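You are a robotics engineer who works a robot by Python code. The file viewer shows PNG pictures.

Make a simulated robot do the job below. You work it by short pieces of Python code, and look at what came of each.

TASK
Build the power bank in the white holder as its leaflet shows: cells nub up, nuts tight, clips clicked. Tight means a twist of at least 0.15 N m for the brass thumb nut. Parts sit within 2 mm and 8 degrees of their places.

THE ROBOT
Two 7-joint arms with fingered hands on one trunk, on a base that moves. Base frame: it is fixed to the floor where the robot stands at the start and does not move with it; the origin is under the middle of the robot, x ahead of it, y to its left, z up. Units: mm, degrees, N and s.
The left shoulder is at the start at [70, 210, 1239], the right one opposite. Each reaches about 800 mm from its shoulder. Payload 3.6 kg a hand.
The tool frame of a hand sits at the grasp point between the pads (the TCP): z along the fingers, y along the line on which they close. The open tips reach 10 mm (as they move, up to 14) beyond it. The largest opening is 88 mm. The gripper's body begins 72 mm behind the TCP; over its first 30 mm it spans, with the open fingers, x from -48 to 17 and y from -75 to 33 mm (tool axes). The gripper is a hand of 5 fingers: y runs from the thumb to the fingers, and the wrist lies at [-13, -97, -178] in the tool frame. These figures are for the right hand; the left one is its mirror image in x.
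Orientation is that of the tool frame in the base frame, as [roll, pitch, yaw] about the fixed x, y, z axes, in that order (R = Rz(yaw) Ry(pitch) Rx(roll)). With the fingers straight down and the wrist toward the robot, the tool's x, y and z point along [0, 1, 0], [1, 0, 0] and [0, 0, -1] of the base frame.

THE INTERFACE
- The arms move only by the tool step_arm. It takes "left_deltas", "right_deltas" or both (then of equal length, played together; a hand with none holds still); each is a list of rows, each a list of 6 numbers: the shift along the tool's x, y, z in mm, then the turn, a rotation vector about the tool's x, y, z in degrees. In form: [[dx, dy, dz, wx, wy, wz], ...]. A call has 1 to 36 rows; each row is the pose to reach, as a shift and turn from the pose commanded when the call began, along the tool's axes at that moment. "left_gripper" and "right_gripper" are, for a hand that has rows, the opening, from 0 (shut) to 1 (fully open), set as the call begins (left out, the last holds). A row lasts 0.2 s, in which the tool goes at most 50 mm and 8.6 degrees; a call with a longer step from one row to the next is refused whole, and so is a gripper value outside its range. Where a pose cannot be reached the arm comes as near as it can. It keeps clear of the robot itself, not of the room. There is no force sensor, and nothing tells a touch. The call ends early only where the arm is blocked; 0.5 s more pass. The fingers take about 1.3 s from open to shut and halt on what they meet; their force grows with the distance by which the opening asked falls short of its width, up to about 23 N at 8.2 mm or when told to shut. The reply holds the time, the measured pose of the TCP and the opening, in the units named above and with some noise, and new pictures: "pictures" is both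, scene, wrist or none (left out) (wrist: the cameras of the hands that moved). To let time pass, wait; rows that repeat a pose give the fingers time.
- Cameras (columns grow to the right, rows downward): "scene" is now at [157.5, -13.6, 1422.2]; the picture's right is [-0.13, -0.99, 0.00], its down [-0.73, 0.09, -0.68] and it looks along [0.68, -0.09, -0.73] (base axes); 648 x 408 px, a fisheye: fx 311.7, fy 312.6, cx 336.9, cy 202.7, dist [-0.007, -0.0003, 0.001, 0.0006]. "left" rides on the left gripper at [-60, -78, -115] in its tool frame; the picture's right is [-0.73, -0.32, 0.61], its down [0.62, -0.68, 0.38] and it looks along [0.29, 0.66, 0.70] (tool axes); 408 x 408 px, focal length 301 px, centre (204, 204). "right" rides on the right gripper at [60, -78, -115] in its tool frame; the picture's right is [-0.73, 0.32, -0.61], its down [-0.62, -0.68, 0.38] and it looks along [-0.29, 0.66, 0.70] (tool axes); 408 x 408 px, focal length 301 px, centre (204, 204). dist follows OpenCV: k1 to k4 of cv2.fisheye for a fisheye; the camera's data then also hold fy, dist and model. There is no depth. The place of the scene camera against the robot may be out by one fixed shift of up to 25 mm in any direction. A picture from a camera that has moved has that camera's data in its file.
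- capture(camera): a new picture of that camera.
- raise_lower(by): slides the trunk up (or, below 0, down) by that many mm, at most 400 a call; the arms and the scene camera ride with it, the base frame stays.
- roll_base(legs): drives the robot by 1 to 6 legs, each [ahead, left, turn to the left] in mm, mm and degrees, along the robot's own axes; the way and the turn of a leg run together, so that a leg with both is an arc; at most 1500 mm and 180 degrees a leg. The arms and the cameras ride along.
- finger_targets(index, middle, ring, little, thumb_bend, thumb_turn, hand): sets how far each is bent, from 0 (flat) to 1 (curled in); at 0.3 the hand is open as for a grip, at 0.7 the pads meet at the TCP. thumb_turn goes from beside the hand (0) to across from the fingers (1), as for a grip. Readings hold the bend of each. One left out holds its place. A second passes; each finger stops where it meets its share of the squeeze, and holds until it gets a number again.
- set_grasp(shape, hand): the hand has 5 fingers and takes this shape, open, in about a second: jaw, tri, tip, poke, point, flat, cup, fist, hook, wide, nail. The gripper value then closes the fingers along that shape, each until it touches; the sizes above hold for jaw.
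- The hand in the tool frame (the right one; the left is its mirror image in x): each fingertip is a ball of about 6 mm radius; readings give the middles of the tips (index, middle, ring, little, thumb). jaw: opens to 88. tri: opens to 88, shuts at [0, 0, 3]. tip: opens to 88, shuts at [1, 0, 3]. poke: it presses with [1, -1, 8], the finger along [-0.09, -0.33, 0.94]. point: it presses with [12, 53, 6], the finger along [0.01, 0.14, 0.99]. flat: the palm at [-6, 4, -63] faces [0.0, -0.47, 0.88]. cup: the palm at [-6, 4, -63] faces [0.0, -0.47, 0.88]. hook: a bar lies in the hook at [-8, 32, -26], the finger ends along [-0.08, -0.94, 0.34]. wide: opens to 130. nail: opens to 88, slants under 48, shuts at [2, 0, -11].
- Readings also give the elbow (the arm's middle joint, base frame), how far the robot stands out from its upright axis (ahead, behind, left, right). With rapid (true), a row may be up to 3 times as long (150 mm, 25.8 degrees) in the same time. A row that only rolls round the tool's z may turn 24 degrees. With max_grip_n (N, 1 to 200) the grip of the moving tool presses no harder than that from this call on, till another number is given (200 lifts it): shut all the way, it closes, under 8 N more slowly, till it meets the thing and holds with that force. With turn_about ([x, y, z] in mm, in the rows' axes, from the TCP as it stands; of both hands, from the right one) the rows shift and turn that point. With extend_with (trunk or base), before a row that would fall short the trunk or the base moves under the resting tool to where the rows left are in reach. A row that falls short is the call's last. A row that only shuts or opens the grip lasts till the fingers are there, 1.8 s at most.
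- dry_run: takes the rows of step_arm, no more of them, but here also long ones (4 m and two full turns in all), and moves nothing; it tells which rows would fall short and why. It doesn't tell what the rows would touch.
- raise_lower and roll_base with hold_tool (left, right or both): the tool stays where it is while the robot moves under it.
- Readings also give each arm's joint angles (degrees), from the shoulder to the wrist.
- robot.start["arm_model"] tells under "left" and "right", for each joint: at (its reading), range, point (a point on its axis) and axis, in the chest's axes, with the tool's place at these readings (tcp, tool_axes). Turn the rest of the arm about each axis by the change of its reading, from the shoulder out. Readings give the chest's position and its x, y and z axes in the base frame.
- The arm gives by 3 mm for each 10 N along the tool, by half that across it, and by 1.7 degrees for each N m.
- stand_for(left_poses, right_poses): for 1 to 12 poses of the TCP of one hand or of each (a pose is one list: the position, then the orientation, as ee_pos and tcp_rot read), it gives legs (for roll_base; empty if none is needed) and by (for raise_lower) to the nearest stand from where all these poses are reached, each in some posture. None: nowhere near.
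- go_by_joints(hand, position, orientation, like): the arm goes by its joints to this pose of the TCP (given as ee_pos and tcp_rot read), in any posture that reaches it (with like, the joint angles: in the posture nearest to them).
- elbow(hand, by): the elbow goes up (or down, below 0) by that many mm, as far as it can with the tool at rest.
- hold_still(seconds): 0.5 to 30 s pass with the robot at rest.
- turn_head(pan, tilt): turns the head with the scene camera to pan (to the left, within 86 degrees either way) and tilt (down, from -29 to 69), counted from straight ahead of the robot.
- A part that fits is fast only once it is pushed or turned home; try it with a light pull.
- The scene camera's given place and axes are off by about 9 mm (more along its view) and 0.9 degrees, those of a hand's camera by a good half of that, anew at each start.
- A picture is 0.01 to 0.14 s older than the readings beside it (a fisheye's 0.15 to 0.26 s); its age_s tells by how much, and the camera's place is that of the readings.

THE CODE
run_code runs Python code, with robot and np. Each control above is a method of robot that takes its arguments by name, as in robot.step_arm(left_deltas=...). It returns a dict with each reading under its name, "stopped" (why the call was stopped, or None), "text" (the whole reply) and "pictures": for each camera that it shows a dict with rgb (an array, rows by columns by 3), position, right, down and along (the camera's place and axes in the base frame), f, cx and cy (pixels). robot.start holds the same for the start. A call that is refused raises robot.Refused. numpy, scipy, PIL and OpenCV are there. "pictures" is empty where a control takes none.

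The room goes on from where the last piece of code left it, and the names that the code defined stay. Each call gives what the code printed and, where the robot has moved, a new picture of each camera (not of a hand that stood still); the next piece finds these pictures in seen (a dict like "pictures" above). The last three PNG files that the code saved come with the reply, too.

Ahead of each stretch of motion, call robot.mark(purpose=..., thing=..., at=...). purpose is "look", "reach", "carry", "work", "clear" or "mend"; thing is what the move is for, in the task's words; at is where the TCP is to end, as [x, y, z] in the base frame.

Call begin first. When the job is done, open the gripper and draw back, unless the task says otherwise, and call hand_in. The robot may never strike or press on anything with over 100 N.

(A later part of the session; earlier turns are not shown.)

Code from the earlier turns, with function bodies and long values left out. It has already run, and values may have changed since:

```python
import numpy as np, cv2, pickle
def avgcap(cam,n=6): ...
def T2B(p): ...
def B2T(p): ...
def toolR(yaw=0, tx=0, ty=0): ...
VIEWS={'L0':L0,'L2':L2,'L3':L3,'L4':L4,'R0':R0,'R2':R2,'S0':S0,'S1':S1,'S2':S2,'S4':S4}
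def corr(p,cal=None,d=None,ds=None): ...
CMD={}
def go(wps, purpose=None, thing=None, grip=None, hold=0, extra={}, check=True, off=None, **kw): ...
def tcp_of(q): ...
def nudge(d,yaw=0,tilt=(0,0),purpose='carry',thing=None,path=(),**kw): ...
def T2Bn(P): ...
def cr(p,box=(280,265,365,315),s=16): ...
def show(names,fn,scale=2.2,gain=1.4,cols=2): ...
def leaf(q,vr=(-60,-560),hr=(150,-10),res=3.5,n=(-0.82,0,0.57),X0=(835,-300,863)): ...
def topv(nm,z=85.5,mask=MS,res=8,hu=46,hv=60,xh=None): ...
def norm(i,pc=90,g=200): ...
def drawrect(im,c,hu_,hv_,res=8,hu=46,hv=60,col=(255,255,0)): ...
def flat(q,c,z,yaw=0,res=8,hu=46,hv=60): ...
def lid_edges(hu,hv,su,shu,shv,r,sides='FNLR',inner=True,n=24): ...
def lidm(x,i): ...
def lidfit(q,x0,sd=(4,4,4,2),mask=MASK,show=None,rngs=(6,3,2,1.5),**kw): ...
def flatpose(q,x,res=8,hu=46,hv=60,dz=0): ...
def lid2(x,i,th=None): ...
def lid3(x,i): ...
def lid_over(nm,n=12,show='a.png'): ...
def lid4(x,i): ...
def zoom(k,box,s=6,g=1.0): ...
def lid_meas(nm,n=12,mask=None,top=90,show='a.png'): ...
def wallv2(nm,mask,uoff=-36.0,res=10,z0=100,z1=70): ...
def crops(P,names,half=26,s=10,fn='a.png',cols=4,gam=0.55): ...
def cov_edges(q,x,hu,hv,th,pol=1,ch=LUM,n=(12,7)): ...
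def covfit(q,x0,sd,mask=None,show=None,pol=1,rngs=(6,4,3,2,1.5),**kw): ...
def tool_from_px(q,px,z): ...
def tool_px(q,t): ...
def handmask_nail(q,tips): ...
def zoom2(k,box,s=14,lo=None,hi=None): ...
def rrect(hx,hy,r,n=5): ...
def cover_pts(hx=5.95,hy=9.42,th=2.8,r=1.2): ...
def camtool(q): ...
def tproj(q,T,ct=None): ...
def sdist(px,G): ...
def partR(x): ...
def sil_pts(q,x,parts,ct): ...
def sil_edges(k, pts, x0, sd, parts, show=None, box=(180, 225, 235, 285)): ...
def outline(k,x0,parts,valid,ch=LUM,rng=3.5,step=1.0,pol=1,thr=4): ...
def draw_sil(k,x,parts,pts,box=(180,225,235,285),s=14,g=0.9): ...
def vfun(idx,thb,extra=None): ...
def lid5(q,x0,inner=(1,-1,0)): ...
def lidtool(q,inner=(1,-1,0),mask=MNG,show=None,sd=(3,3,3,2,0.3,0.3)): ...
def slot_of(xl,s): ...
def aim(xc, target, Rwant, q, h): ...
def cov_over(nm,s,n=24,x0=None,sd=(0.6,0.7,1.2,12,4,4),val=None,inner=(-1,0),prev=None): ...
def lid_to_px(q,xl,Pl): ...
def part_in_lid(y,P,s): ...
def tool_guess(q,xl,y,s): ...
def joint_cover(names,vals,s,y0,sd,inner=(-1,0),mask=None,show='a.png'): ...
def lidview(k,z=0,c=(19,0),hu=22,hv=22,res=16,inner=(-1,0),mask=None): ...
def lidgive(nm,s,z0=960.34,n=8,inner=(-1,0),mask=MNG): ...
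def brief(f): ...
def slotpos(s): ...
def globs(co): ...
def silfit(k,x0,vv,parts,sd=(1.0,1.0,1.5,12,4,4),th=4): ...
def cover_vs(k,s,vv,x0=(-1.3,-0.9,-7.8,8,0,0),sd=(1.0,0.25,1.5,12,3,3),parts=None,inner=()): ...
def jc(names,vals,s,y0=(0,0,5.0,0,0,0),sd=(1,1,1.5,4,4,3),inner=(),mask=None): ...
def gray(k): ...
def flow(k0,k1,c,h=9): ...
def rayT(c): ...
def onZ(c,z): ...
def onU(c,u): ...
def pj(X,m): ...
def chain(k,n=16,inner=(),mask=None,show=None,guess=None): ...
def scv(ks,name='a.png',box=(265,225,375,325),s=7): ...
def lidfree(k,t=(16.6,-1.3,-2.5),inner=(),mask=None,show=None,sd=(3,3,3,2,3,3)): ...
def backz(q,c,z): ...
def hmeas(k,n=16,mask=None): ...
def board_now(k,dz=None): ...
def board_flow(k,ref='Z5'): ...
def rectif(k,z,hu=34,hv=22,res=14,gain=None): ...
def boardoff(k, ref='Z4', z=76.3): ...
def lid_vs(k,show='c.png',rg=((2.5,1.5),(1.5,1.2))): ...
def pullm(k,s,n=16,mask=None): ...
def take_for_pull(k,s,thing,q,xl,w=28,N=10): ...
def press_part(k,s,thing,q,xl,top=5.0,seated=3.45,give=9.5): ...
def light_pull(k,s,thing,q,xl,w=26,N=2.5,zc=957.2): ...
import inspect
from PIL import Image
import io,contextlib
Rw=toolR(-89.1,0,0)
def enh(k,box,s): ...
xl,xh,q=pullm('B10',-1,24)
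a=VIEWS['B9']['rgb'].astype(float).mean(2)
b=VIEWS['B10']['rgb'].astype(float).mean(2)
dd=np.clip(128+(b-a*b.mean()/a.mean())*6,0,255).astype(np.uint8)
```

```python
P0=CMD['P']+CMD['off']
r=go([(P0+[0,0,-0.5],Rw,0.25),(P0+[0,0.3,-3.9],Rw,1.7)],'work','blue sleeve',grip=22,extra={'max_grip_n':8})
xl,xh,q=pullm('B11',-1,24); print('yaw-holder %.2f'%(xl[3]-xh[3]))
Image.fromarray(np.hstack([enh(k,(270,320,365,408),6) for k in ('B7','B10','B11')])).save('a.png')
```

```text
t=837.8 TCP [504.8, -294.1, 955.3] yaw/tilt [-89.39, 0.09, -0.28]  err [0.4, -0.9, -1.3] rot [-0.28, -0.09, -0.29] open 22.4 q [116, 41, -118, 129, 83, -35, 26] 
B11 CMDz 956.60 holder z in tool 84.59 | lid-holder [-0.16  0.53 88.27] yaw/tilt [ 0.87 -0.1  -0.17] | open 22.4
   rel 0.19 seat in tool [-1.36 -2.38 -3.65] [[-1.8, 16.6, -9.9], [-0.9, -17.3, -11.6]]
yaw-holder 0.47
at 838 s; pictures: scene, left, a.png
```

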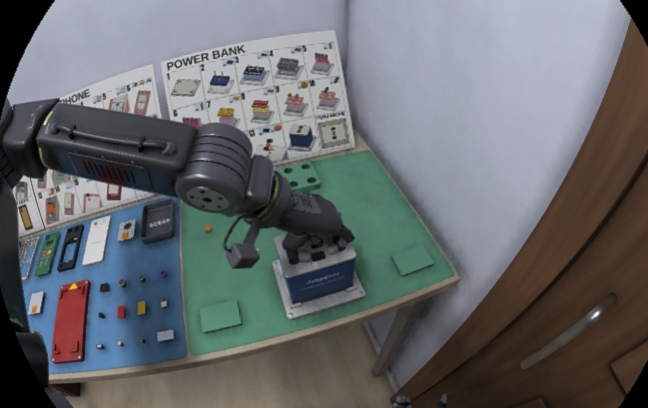

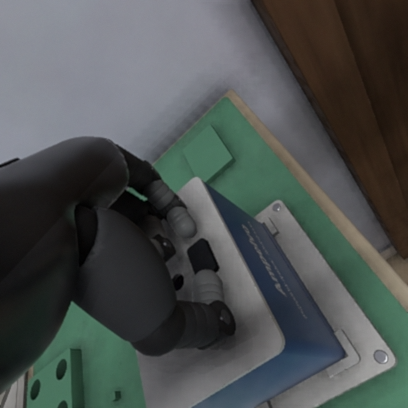

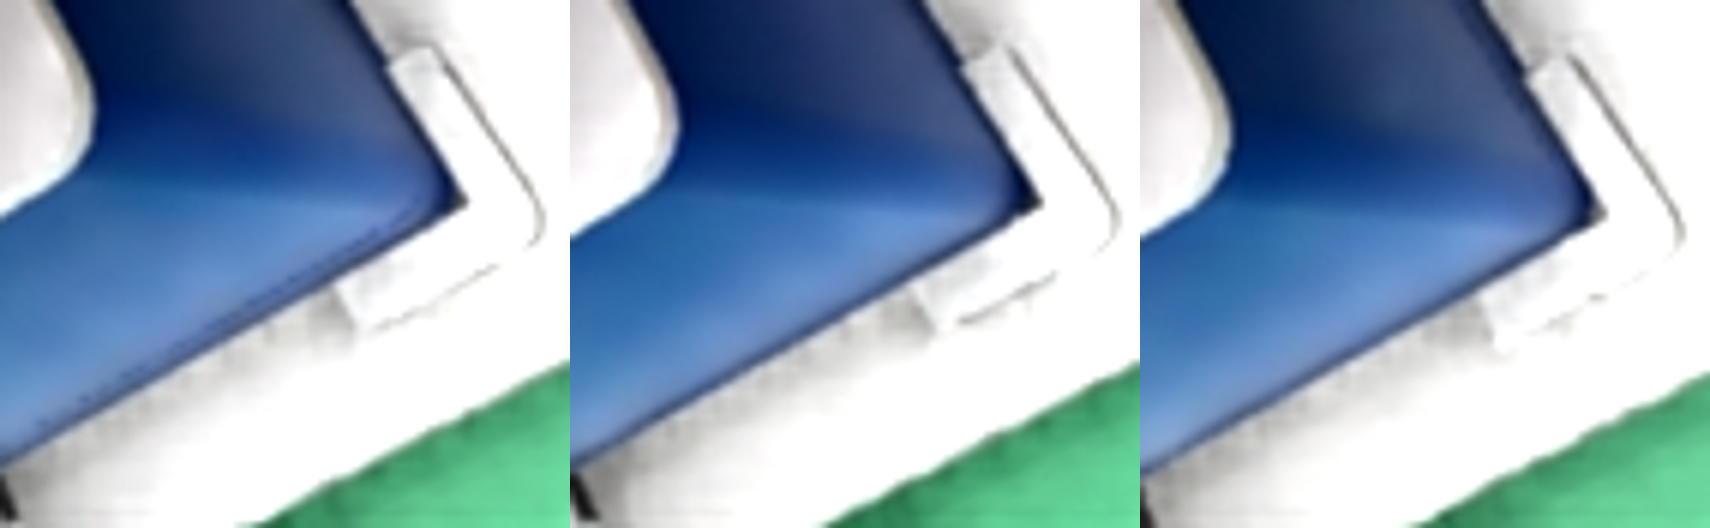

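```python
Image.fromarray(np.hstack([enh(k,(180,165,375,408),4) for k in ('B7','B11')])).save('a.png')
for nm,c_,h_ in (('screw R',(381,354),8),('screw T',(278,207),8),('text1',(252,240),9),('text2',(280,286),9),('lid corner',(280,340),10),('lid corner top',(197,181),7),('hole',(179,281),7)):
    print(nm,flow('B8','B11',c_,h_)[0].round(2))
# predicted flow of the print for the sleeve fixed vs. raised 0.85
def proj_(qq,P):
    Pb=T2B(np.array(P,float)) if False else None
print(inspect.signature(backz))
sc=avgcap('scene',24)[0]; VIEWS['S_B11']=sc
Image.fromarray(np.clip(sc['rgb'][225:325,265:375]*1.4,0,255).astype(np.uint8)).resize((1320,1200),Image.BICUBIC).save('b.png')
```

```text
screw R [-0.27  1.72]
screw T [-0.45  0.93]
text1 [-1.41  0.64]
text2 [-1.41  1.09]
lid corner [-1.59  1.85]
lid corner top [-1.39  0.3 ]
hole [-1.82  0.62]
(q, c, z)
at 838 s; pictures: a.png, b.png
```

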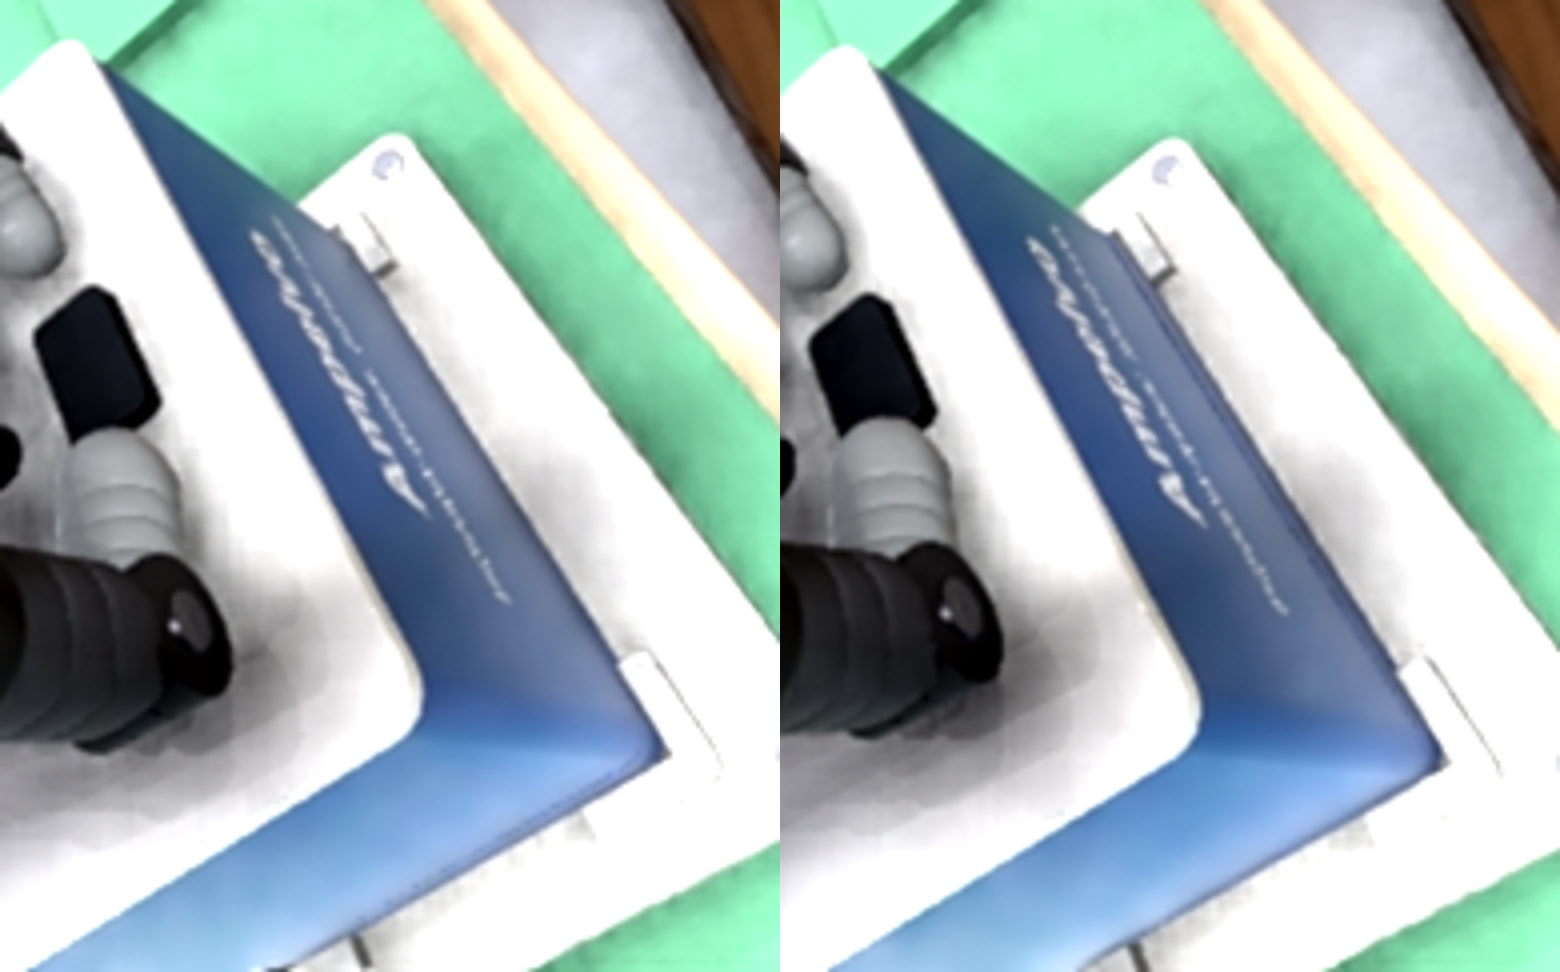

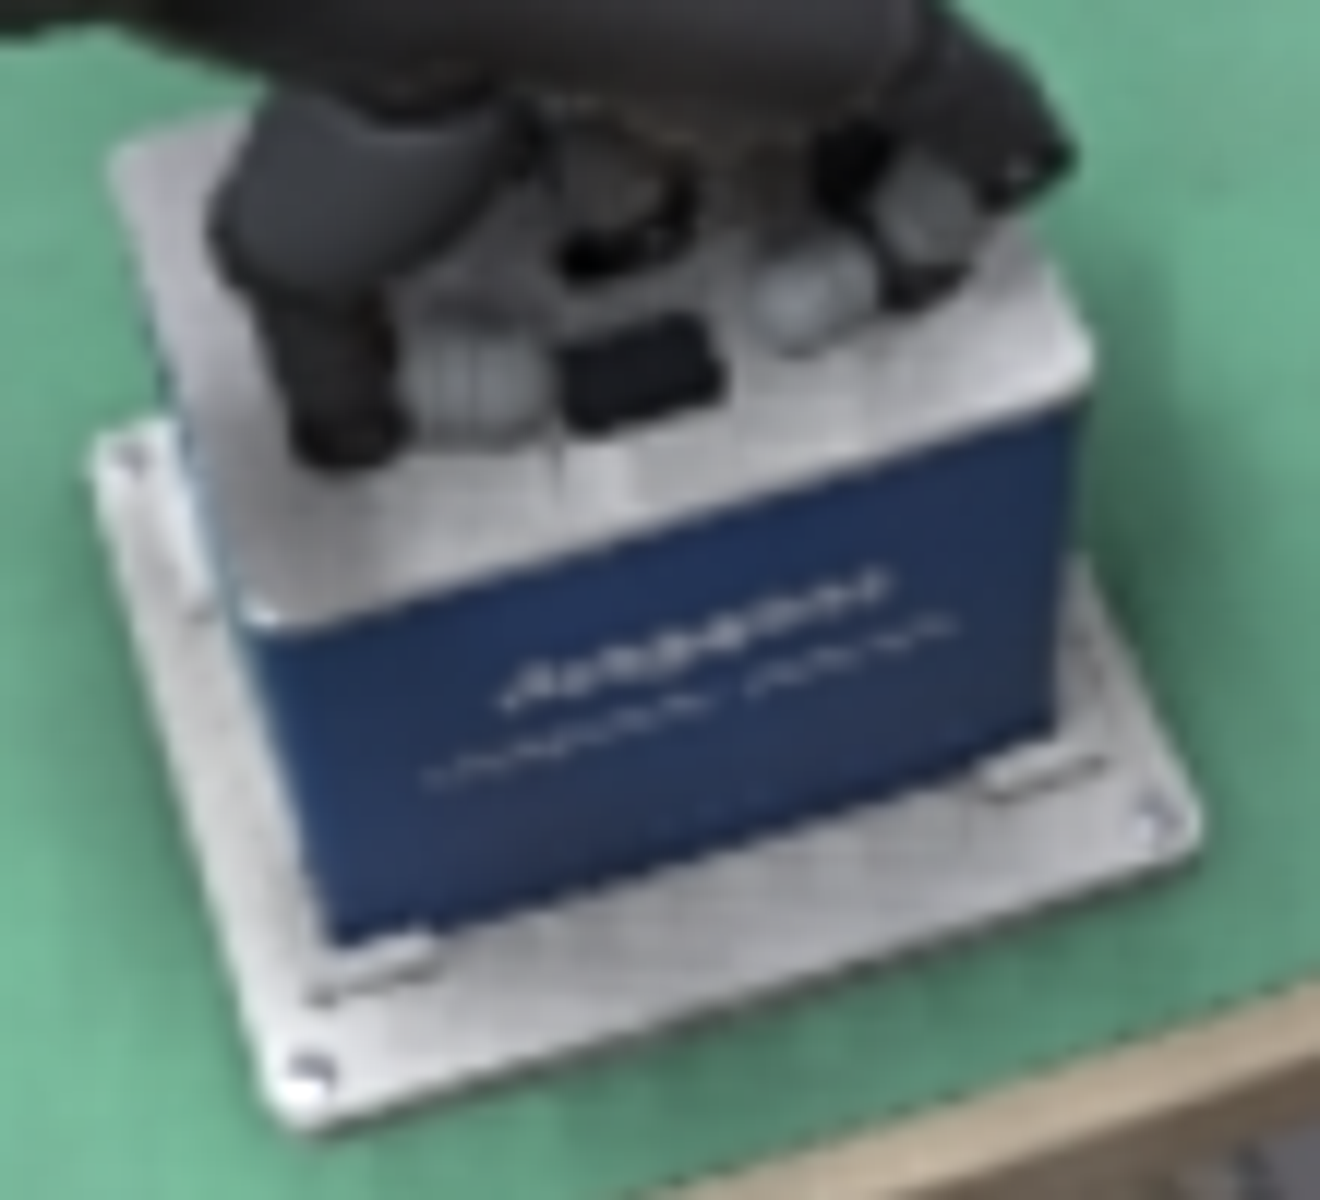

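```python
L=[]
for k,v in VIEWS.items():
    r_=v.get('r') if isinstance(v,dict) else None
    if r_ is None: continue
    t=r_.get('time',r_.get('t'))
    if t is not None and t>520 and t<760:
        Pk,Rk=tcp_of(corr(v)) if v.get('cam')=='L' else (None,None)
        L.append((t,k,None if Pk is None else Pk.round(1).tolist(),v.get('open')))
for x in sorted(L,key=lambda a:a[0]): print(*x)
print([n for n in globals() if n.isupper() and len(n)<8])
```

```text
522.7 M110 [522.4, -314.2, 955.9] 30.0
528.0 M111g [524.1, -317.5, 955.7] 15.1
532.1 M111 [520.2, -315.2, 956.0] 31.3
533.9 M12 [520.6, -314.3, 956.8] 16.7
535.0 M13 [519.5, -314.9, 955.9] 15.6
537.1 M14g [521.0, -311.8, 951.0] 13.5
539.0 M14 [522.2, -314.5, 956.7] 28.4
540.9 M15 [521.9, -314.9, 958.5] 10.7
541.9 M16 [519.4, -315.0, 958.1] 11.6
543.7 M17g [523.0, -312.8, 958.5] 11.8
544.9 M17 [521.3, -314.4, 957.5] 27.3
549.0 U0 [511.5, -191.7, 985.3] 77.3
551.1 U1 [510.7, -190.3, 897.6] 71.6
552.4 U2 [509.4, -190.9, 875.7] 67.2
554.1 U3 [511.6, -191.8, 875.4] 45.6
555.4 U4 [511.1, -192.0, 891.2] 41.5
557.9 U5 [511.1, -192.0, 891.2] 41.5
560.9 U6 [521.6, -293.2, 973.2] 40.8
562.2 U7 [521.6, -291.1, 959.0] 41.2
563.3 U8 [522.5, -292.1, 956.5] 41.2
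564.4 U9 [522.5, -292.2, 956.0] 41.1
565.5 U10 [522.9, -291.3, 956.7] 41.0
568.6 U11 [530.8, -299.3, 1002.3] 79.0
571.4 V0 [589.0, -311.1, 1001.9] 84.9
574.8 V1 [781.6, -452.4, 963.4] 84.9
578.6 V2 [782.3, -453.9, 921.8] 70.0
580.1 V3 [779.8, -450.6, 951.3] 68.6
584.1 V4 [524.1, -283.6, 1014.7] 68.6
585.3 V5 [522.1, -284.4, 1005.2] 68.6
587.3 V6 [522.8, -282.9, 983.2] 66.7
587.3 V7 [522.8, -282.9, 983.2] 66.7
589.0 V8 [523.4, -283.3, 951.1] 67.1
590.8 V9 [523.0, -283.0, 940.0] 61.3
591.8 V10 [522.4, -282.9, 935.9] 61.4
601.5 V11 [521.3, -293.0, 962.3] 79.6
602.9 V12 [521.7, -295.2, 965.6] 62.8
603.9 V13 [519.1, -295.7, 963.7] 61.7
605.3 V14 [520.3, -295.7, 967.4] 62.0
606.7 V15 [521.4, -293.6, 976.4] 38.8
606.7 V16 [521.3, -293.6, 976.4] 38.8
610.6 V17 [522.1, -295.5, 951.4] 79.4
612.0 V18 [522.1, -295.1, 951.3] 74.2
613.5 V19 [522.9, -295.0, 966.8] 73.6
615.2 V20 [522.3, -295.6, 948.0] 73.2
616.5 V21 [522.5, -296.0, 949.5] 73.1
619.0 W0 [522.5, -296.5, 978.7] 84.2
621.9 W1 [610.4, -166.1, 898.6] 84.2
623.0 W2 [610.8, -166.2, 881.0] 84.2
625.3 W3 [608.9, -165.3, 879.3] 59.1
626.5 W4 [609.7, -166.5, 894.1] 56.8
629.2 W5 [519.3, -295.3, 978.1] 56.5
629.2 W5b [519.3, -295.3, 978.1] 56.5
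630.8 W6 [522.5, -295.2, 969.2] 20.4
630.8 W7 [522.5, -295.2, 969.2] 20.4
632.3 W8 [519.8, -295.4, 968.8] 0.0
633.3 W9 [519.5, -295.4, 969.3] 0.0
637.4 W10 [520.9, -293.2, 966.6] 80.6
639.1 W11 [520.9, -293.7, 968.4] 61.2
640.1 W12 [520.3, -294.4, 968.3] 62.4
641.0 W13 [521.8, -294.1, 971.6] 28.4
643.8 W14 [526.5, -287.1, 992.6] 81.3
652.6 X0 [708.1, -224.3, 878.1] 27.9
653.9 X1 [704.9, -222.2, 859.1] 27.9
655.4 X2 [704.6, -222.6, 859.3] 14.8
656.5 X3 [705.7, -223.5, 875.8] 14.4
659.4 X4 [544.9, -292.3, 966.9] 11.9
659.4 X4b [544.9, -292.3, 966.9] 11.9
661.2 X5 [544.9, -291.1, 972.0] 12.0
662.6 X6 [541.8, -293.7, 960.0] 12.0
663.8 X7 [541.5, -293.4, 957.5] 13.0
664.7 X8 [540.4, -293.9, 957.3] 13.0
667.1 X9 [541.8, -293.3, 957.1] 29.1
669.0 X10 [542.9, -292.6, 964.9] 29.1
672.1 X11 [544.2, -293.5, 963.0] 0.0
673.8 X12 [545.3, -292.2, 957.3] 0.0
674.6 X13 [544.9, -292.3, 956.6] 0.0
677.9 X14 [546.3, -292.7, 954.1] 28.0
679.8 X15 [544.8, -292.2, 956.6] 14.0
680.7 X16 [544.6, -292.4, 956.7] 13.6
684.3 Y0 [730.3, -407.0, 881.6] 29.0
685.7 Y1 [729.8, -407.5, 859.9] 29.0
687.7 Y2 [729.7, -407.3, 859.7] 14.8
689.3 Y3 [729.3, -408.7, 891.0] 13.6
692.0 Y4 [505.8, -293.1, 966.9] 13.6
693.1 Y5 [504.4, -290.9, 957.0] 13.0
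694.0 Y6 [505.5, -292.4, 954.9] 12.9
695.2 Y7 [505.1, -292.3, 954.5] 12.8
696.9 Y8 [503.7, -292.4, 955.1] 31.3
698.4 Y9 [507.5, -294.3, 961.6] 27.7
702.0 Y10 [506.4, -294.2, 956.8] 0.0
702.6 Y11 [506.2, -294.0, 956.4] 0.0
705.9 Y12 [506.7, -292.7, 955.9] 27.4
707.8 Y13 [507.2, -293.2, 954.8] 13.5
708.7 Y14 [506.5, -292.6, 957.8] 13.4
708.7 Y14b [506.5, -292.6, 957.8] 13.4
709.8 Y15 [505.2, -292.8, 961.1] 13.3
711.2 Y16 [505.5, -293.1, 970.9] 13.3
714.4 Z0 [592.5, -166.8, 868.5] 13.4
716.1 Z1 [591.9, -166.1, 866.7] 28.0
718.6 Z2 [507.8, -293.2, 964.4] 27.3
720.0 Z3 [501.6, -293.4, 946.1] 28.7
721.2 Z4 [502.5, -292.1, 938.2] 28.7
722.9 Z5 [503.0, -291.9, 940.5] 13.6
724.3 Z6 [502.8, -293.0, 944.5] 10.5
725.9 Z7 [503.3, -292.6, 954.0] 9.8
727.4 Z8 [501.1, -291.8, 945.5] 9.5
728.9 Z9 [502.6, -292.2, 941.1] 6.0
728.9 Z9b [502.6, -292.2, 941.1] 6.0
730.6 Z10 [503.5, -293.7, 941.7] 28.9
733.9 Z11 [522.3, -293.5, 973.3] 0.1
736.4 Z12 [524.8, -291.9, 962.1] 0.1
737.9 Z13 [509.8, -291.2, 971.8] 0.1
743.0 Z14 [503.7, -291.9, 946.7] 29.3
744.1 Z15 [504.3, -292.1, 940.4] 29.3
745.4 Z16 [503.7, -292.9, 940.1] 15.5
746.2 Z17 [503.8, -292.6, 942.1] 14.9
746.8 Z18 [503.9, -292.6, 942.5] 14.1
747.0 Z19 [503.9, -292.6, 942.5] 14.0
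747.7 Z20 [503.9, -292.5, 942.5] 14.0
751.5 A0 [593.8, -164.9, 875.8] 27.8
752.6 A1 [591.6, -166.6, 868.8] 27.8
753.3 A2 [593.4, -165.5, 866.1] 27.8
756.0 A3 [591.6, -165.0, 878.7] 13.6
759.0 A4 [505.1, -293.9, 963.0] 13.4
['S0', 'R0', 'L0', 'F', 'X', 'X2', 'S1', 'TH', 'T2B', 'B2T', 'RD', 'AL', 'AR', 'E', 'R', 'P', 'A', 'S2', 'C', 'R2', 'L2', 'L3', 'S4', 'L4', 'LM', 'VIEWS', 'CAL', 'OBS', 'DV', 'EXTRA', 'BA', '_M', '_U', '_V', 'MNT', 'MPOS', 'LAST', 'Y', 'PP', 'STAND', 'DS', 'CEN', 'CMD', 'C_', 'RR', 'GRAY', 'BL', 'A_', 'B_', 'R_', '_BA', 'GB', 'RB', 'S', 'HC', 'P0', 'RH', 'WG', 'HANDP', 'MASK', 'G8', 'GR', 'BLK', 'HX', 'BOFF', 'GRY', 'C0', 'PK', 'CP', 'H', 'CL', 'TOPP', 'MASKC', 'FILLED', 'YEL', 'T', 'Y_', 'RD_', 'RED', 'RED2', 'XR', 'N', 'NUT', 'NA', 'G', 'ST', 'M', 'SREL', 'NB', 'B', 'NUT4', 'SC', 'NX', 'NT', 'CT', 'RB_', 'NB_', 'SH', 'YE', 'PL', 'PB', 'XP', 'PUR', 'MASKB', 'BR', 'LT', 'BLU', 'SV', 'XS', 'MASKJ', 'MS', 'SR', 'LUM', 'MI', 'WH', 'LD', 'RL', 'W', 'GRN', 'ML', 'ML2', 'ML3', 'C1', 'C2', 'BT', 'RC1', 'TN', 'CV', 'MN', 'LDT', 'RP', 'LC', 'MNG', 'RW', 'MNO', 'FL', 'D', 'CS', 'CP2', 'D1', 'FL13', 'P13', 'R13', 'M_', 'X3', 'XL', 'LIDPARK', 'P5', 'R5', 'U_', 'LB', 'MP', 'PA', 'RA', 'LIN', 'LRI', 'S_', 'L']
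at 838 s; pictures: none, as the robot has not moved
```

```python
Pn,Rn=tcp_of(q); S_=slot_of(xl,0); Rw=toolR(-89.1,0,0)
st=Rn.T@T2B(S_-Pn); d=B2T(Rn@np.array([st[0]+2.5,st[1]+1.6,0])); d[2]=0; d[1]-=0.4; print(st,d)
P0=CMD['P']+CMD['off']
r=go([(P0+d*0.12+[0,0.5,2.6],Rw,3),(P0+d+[0,0,2.6],Rw,6)],'mend','blue sleeve')
xl,xh,q=pullm('B12',0,16); print('yaw-holder %.2f'%(xl[3]-xh[3]))
```

```text
[17.67494755 -2.46460172 -3.67836984] [20.16456236  0.67970266  0.        ]
t=839.6 TCP [526.4, -293.5, 956.9] yaw/tilt [-89.24, 0.18, -0.18]  err [1.8, -0.9, -2.3] rot [-0.18, -0.18, -0.14] open 22.3 q [116, 42, -118, 126, 89, -35, 18] 
B12 CMDz 959.20 holder z in tool 86.03 | lid-holder [ 0.11  0.35 88.67] yaw/tilt [ 1.08 -0.1  -0.02] | open 22.3
   rel -0.97 seat in tool [-3.08 -1.38 -2.64] [[-1.8, 16.6, -9.9], [-0.9, -17.3, -11.6]]
yaw-holder 0.51
at 840 s; pictures: scene, left
```

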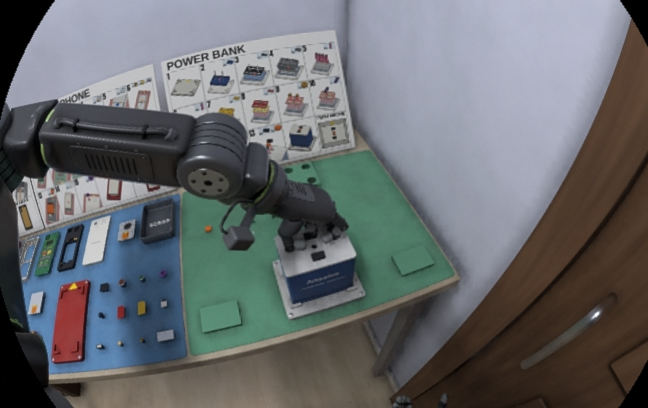

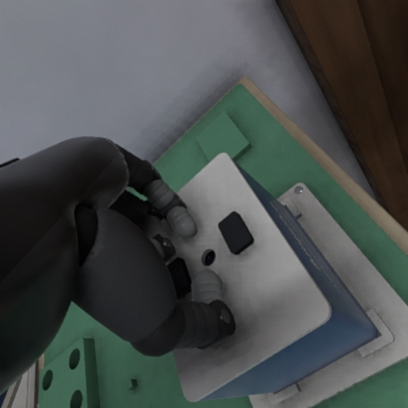

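```python
P0=CMD['P']+CMD['off']
r=go([(P0+[0,0,-0.9],Rw,0.3),(P0+[0,0,-8.7],Rw,2.6)],'mend','blue sleeve',grip=0,extra={'max_grip_n':12})
xl,xh,q=pullm('B13',0,16); print('yaw-holder %.2f'%(xl[3]-xh[3]))
```

```text
t=842.6 TCP [525.8, -293.1, 953.2] yaw/tilt [-89.21, 0.11, -0.58]  err [1.2, -0.5, 2.7] rot [-0.58, -0.12, -0.11] open 0.1 q [116, 42, -119, 126, 88, -34, 19] 
B13 CMDz 950.50 holder z in tool 82.20 | lid-holder [ 0.09  0.46 87.27] yaw/tilt [ 1.09 -0.14  0.04] | open 0.1
   rel 3.90 seat in tool [-2.68 -1.41 -5.07] [[-3.9, 1.5, -12.1], [-2.2, -6.3, -12.4]]
yaw-holder 0.50
at 843 s; pictures: scene, left
```

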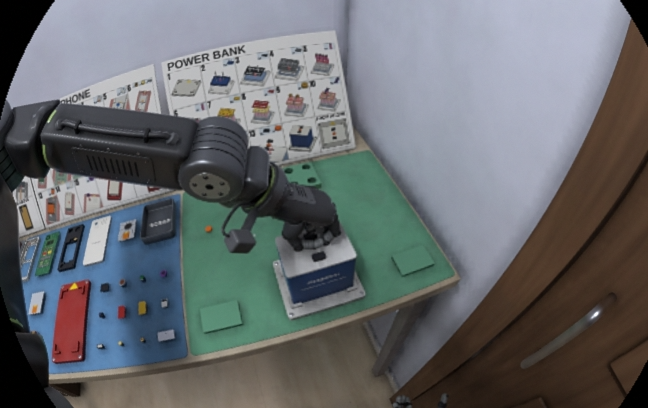

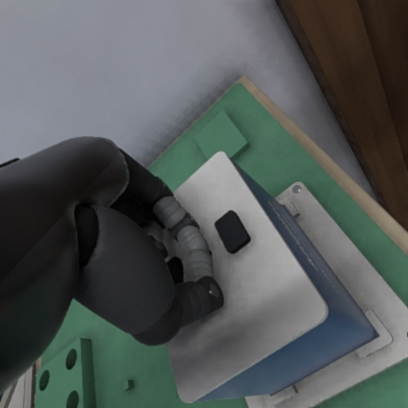

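```python
nudge((0,0,-2.5),purpose='mend',thing='blue sleeve',v=1.3)
xl,xh,q=pullm('B14',0,16); print('yaw-holder %.2f'%(xl[3]-xh[3]))
Image.fromarray(np.hstack([enh(k,(250,300,400,408),4) for k in ('B6','B13','B14')])).save('a.png')
```

```text
t=843.4 TCP [525.7, -293.2, 952.9] yaw/tilt [-89.22, 0.13, -0.71]  err [1.1, -0.6, 4.9] rot [-0.7, -0.14, -0.12] open 0.1 q [116, 42, -119, 126, 87, -34, 19] 
B14 CMDz 948.00 holder z in tool 82.00 | lid-holder [-0.11  0.52 87.38] yaw/tilt [ 1.09 -0.1  -0.02] | open 0.1
   rel 6.20 seat in tool [-2.79 -1.51 -5.39] [[-3.9, 1.5, -12.1], [-2.5, -5.8, -13.0]]
yaw-holder 0.54
at 843 s; pictures: scene, a.png
```

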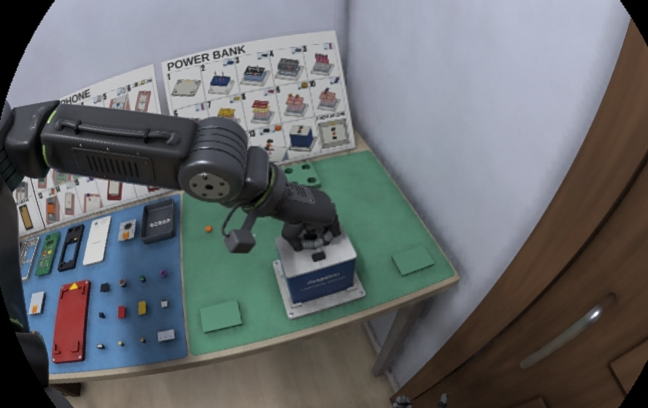

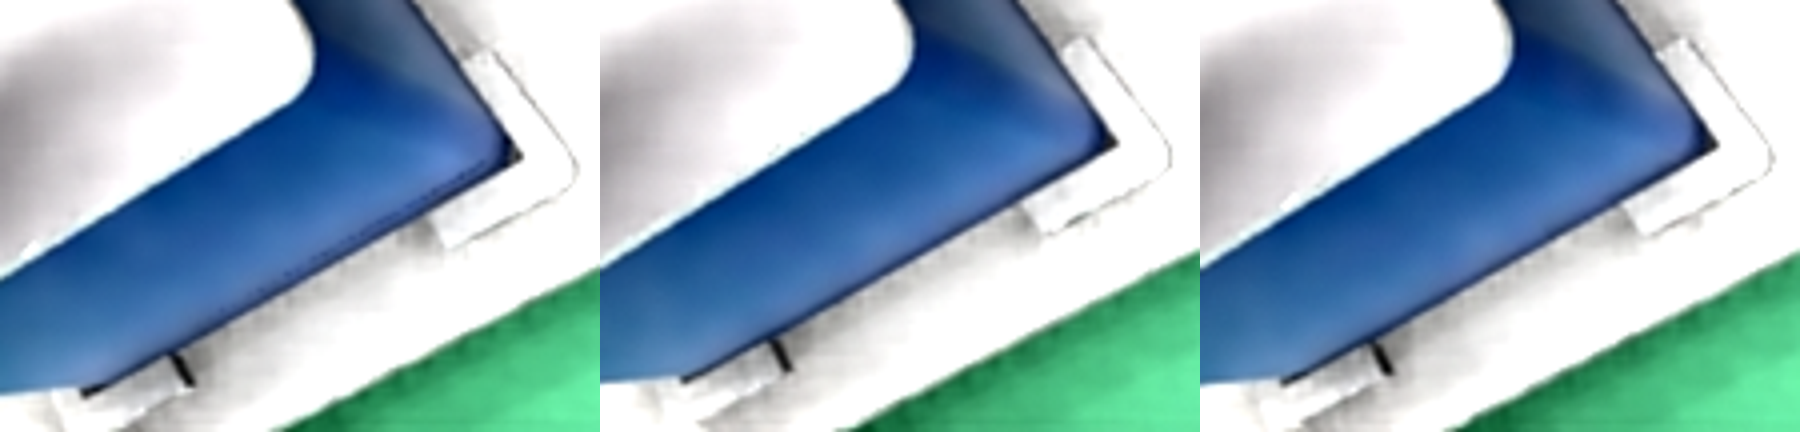

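```python
def rowinfo(k):
    with contextlib.redirect_stdout(io.StringIO()):
        xl_,xh_,qq=chain(k,0)
    Pk,Rk=tcp_of(qq); t_=Rk.T@T2B(xh_[:3]+[0,0,87.45]-Pk)
    print(k,'lid-holder',(xl_[:3]-xh_[:3]).round(2),'yaw %.2f'%(xl_[3]-xh_[3]),'| nominal lid centre in tool',t_.round(2),'open',VIEWS[k]['open'],'tips y',VIEWS[k]['tips'][[0,4],1].tolist())
for k in ['X9','X10','X11','X12','X13','X14','X15','X16','Y5','Y7','Y8','Y9','Y10','Y11','Y12','Y13','Y14','A11','A12','A13','A14','A15','A16','A22','A23','A24','A30','A31','A32','B7','B8','B9','B10']:
    try: rowinfo(k)
    except Exception as e: print(k,'err',e)
```

```text
X9 lid-holder [ 0.21 -0.24 86.71] yaw 0.72 | nominal lid centre in tool [-18.18  -1.66   7.05] open 29.1 tips y [21.1, -21.9]
X10 lid-holder [-0.21 -0.11 87.44] yaw 0.47 | nominal lid centre in tool [-19.9   -1.2    6.21] open 29.1 tips y [21.1, -21.9]
X11 lid-holder [-0.01 -0.17 87.42] yaw 0.40 | nominal lid centre in tool [-21.57  -1.37   4.69] open 0.0 tips y [2.2, -5.3]
X12 lid-holder [-0.22 -0.01 87.4 ] yaw 0.49 | nominal lid centre in tool [-21.39  -0.99  -0.77] open 0.0 tips y [2.2, -5.3]
X13 lid-holder [-0.2  -0.1  87.55] yaw 0.52 | nominal lid centre in tool [-21.43  -1.36  -1.4 ] open 0.0 tips y [1.6, -6.0]
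X14 lid-holder [-0.09 -0.07 87.55] yaw 0.49 | nominal lid centre in tool [-21.6   -0.5   -3.14] open 28.0 tips y [19.8, -21.4]
X15 lid-holder [-0.16 -0.38 87.24] yaw 0.41 | nominal lid centre in tool [-21.64  -1.23  -2.68] open 14.0 tips y [12.1, -15.5]
X16 lid-holder [-0.25 -0.2  87.48] yaw 0.49 | nominal lid centre in tool [-21.49  -1.15  -2.33] open 13.6 tips y [12.1, -15.5]
Y5 lid-holder [-0.08 -0.17 87.53] yaw 0.44 | nominal lid centre in tool [18.66 -1.2  -2.68] open 13.0 tips y [12.4, -14.0]
Y7 lid-holder [-0.02 -0.1  87.39] yaw 0.45 | nominal lid centre in tool [18.41 -0.24 -5.33] open 12.8 tips y [11.9, -15.5]
Y8 lid-holder [-0.08  0.01 87.48] yaw 0.42 | nominal lid centre in tool [18.08  0.63 -5.78] open 31.3 tips y [21.8, -20.9]
Y9 lid-holder [ 0.02 -0.18 87.39] yaw 0.44 | nominal lid centre in tool [16.13 -2.22  3.09] open 27.7 tips y [20.0, -20.9]
Y10 lid-holder [-0.07 -0.02 87.44] yaw 0.48 | nominal lid centre in tool [16.47 -2.17 -1.18] open 0.0 tips y [2.1, -5.7]
Y11 lid-holder [-0.09 -0.01 87.11] yaw 0.42 | nominal lid centre in tool [16.62 -1.97 -1.75] open 0.0 tips y [2.1, -5.4]
Y12 lid-holder [-0.07  0.2  87.44] yaw 0.36 | nominal lid centre in tool [16.71 -0.38 -2.88] open 27.4 tips y [20.2, -19.6]
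Y13 lid-holder [-0.03  0.34 87.23] yaw 0.34 | nominal lid centre in tool [16.89 -1.05 -2.51] open 13.5 tips y [12.0, -14.8]
Y14 lid-holder [-0.22  0.44 88.53] yaw 0.21 | nominal lid centre in tool [16.75 -0.81 -1.18] open 13.4 tips y [12.2, -14.9]
A11 lid-holder [-0.09  0.15 87.55] yaw 0.29 | nominal lid centre in tool [-20.89  -1.46  -2.56] open 28.5 tips y [20.7, -21.6]
A12 lid-holder [-0.11  0.02 87.57] yaw 0.29 | nominal lid centre in tool [-21.74  -1.21  -2.86] open 14.1 tips y [12.6, -14.5]
A13 lid-holder [-0.08  0.02 87.53] yaw 0.32 | nominal lid centre in tool [-21.91  -1.33  -2.18] open 13.1 tips y [12.6, -15.7]
A14 lid-holder [-0.03  0.12 87.44] yaw 0.31 | nominal lid centre in tool [-22.11  -1.16  -0.37] open 13.1 tips y [12.6, -15.7]
A15 lid-holder [ 0.05 -0.04 87.36] yaw 0.28 | nominal lid centre in tool [-20.64  -0.97  -3.36] open 28.0 tips y [19.8, -21.8]
A16 lid-holder [-0.11 -0.04 87.51] yaw 0.35 | nominal lid centre in tool [-20.53  -0.8   -4.22] open 15.4 tips y [12.2, -15.5]
A22 lid-holder [ 0.01  0.04 87.39] yaw 0.26 | nominal lid centre in tool [-21.72  -1.22  -3.56] open 27.2 tips y [19.9, -20.7]
A23 lid-holder [-0.    0.09 87.53] yaw 0.36 | nominal lid centre in tool [-21.62  -1.44  -3.46] open 15.9 tips y [12.5, -15.2]
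A24 lid-holder [ 0.02 -0.   87.4 ] yaw 0.34 | nominal lid centre in tool [-21.67  -1.31  -0.52] open 12.6 tips y [11.6, -14.7]
A30 lid-holder [-0.18 -0.13 87.27] yaw 0.30 | nominal lid centre in tool [-21.54  -0.17  -3.21] open 25.7 tips y [19.2, -19.6]
A31 lid-holder [-0.18  0.43 87.41] yaw 0.53 | nominal lid centre in tool [-21.52  -0.57  -2.93] open 14.3 tips y [11.2, -14.6]
A32 lid-holder [-0.38  0.41 88.51] yaw 0.52 | nominal lid centre in tool [-21.24  -0.66  -1.19] open 13.9 tips y [11.2, -14.6]
B7 lid-holder [-0.06 -0.19 87.27] yaw 0.44 | nominal lid centre in tool [17.15 -1.4  -2.82] open 25.6 tips y [18.8, -19.1]
B8 lid-holder [-0.12  0.39 87.48] yaw 0.48 | nominal lid centre in tool [17.28 -1.53 -2.4 ] open 14.0 tips y [12.0, -16.2]
B9 lid-holder [-0.15  0.42 87.4 ] yaw 0.41 | nominal lid centre in tool [17.35 -1.41 -2.1 ] open 13.8 tips y [12.0, -16.2]
B10 lid-holder [-0.14  0.46 87.62] yaw 0.37 | nominal lid centre in tool [17.37 -1.35 -0.81] open 13.7 tips y [12.0, -14.6]
at 843 s; pictures: none, as the robot has not moved
```

```python
with contextlib.redirect_stdout(io.StringIO()): xl5,xh5,q5=chain('B12',0)
P5,R5=tcp_of(q5); xs=xl5.copy(); xs[:3]=xh5[:3]+(xl[:3]-xh[:3]); xs[3:]=xl[3:]
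st=R5.T@T2B(slot_of(xs,1)-P5); d=B2T(R5@np.array([st[0]+2.2,st[1]+1.5,0])); d[2]=0; print(st,d)
P0=CMD['P']+CMD['off']
go([(P0+[0,0,8.5],Rw,2.8),(P0+[0,0,12.5],Rw,4)],'work','blue sleeve')
P0=CMD['P']+CMD['off']
r=go([(P0+d*0.15+[0,0,2.0],Rw,2),(P0+d*0.9+[0,0,1.5],Rw,5),(P0+d+[0,0,-3.9],Rw,2.7)],'work','black port cover',grip=26,extra={'max_grip_n':5})
xl,xh,q=pullm('B15',1,24); print('yaw-holder %.2f'%(xl[3]-xh[3]))
```

```text
[15.73529255 -1.66651182 -1.2993924 ] [17.9314328   0.40386568  0.        ]
t=845.0 TCP [525.4, -292.7, 958.5] yaw/tilt [-89.44, 0.13, -0.16]  err [0.8, -0.2, -2.0] rot [-0.16, -0.13, -0.34] open 0.1 q [116, 42, -118, 126, 89, -35, 18] 
t=847.6 TCP [543.0, -290.7, 954.7] yaw/tilt [-89.41, 0.14, -0.24]  err [0.5, 1.5, -1.9] rot [-0.24, -0.14, -0.31] open 25.7 q [115, 43, -118, 123, 92, -35, 13] 
B15 CMDz 956.60 holder z in tool 84.33 | lid-holder [-0.23  0.43 87.42] yaw/tilt [ 0.97 -0.25  0.02] | open 25.7
   rel -0.07 seat in tool [-0.88 -0.72 -3.03] [[-0.2, 19.2, -9.5], [-1.0, -20.1, -11.5]]
yaw-holder 0.59
at 848 s; pictures: scene, left
```

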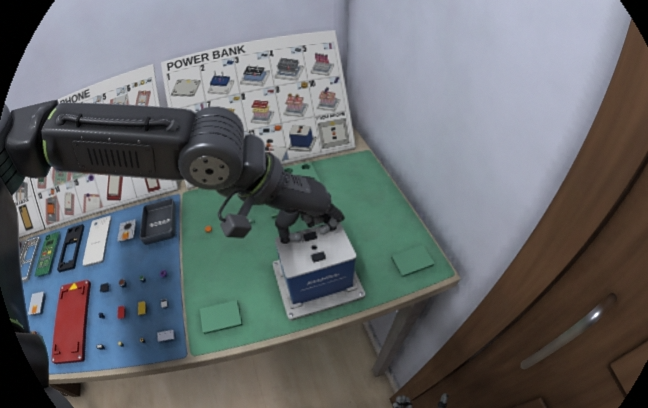

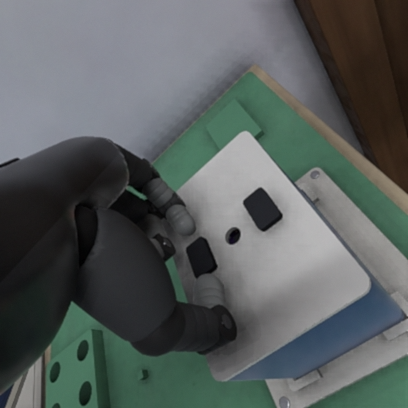

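```python
nudge((0.8,-0.9,0),purpose='work',thing='black port cover',v=0.6,grip=0,hold=3,extra={'max_grip_n':5})
xl,xh,q=pullm('B16',1,24); print('yaw-holder %.2f'%(xl[3]-xh[3]))
nudge((0,0,3.3),purpose='work',thing='black port cover',v=1.1,hold=1)
xl,xh,q=pullm('B17',1,24); print('yaw-holder %.2f'%(xl[3]-xh[3]))
Image.fromarray(np.hstack([np.array(zoom(k,(170,170,300,310),4,0.7)) for k in ('B15','B16','B17')])).save('a.png')
```

```text
t=849.7 TCP [543.2, -293.1, 954.3] yaw/tilt [-89.29, 0.12, -0.13]  err [-0.2, -0.0, -2.3] rot [-0.12, -0.12, -0.19] open 14.9 q [115, 42, -118, 122, 92, -35, 13] 
B16 CMDz 956.60 holder z in tool 84.51 | lid-holder [ 0.   -0.34 87.44] yaw/tilt [ 1.03 -0.08  0.28] | open 14.9
   rel 0.11 seat in tool [-1.18 -1.49 -2.79] [[-1.6, 11.7, -11.1], [-1.9, -14.9, -11.8]]
yaw-holder 0.52
t=850.8 TCP [544.2, -293.5, 957.1] yaw/tilt [-89.29, 0.1, -0.24]  err [0.9, -0.4, -2.8] rot [-0.24, -0.11, -0.19] open 14.6 q [115, 42, -117, 122, 93, -36, 12] 
B17 CMDz 959.90 holder z in tool 86.61 | lid-holder [ 0.46 -0.12 88.71] yaw/tilt [ 0.97 -0.17  0.22] | open 14.6
   rel -1.09 seat in tool [-1.5  -1.71 -1.99] [[-1.6, 11.7, -11.1], [-2.2, -15.1, -11.4]]
yaw-holder 0.39
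at 851 s; pictures: scene, left, a.png
```

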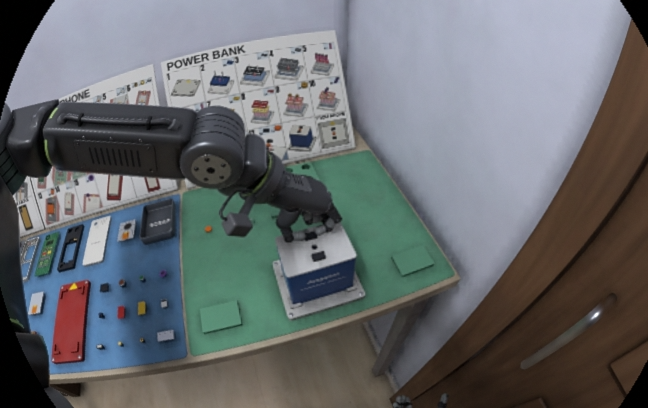

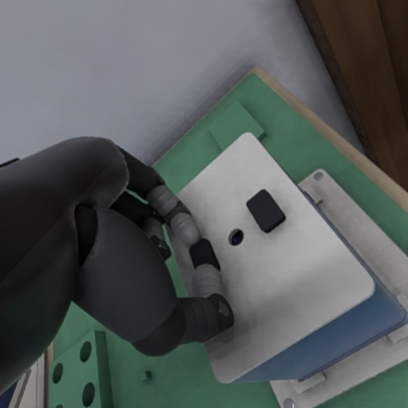

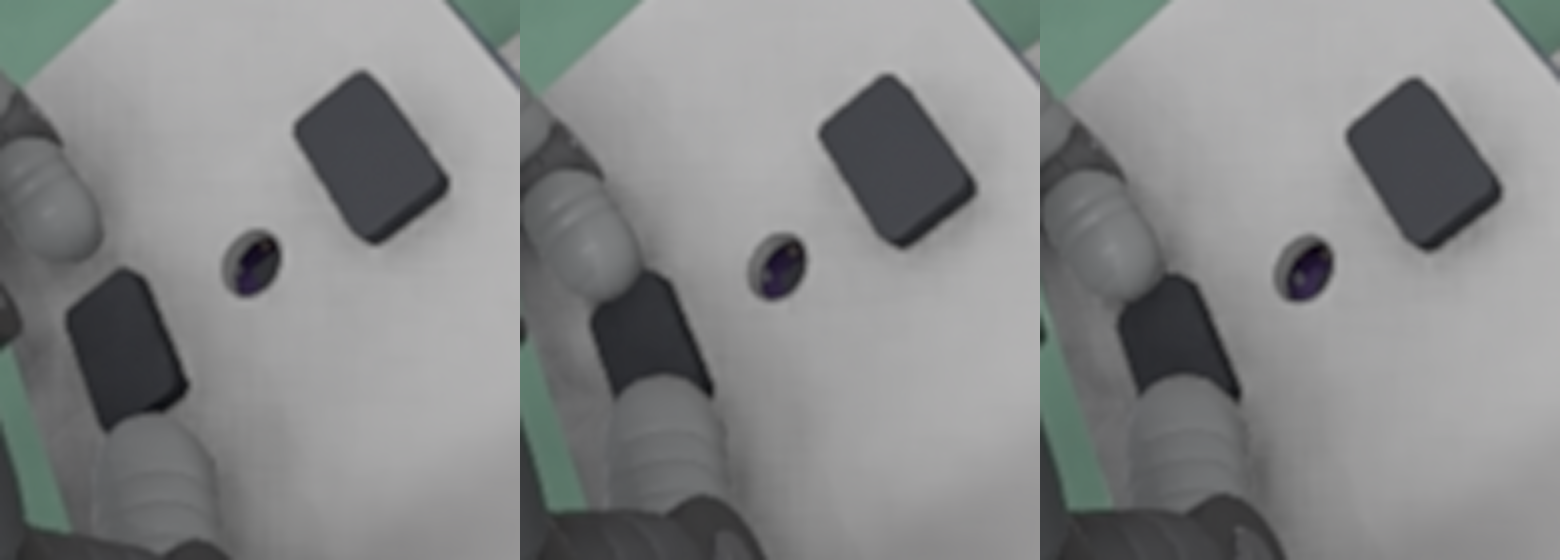

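```python
Image.fromarray(np.vstack([np.hstack([enh(k,(270,200,408,390),4) for k in ('B15','B16','B17')])])).save('a.png')
sc=avgcap('scene',24)[0]; VIEWS['S_B17']=sc
Image.fromarray(np.clip(sc['rgb'][225:325,265:375]*1.4,0,255).astype(np.uint8)).resize((1100,1000),Image.BICUBIC).save('b.png')
```

```text
at 851 s; pictures: a.png, b.png
```

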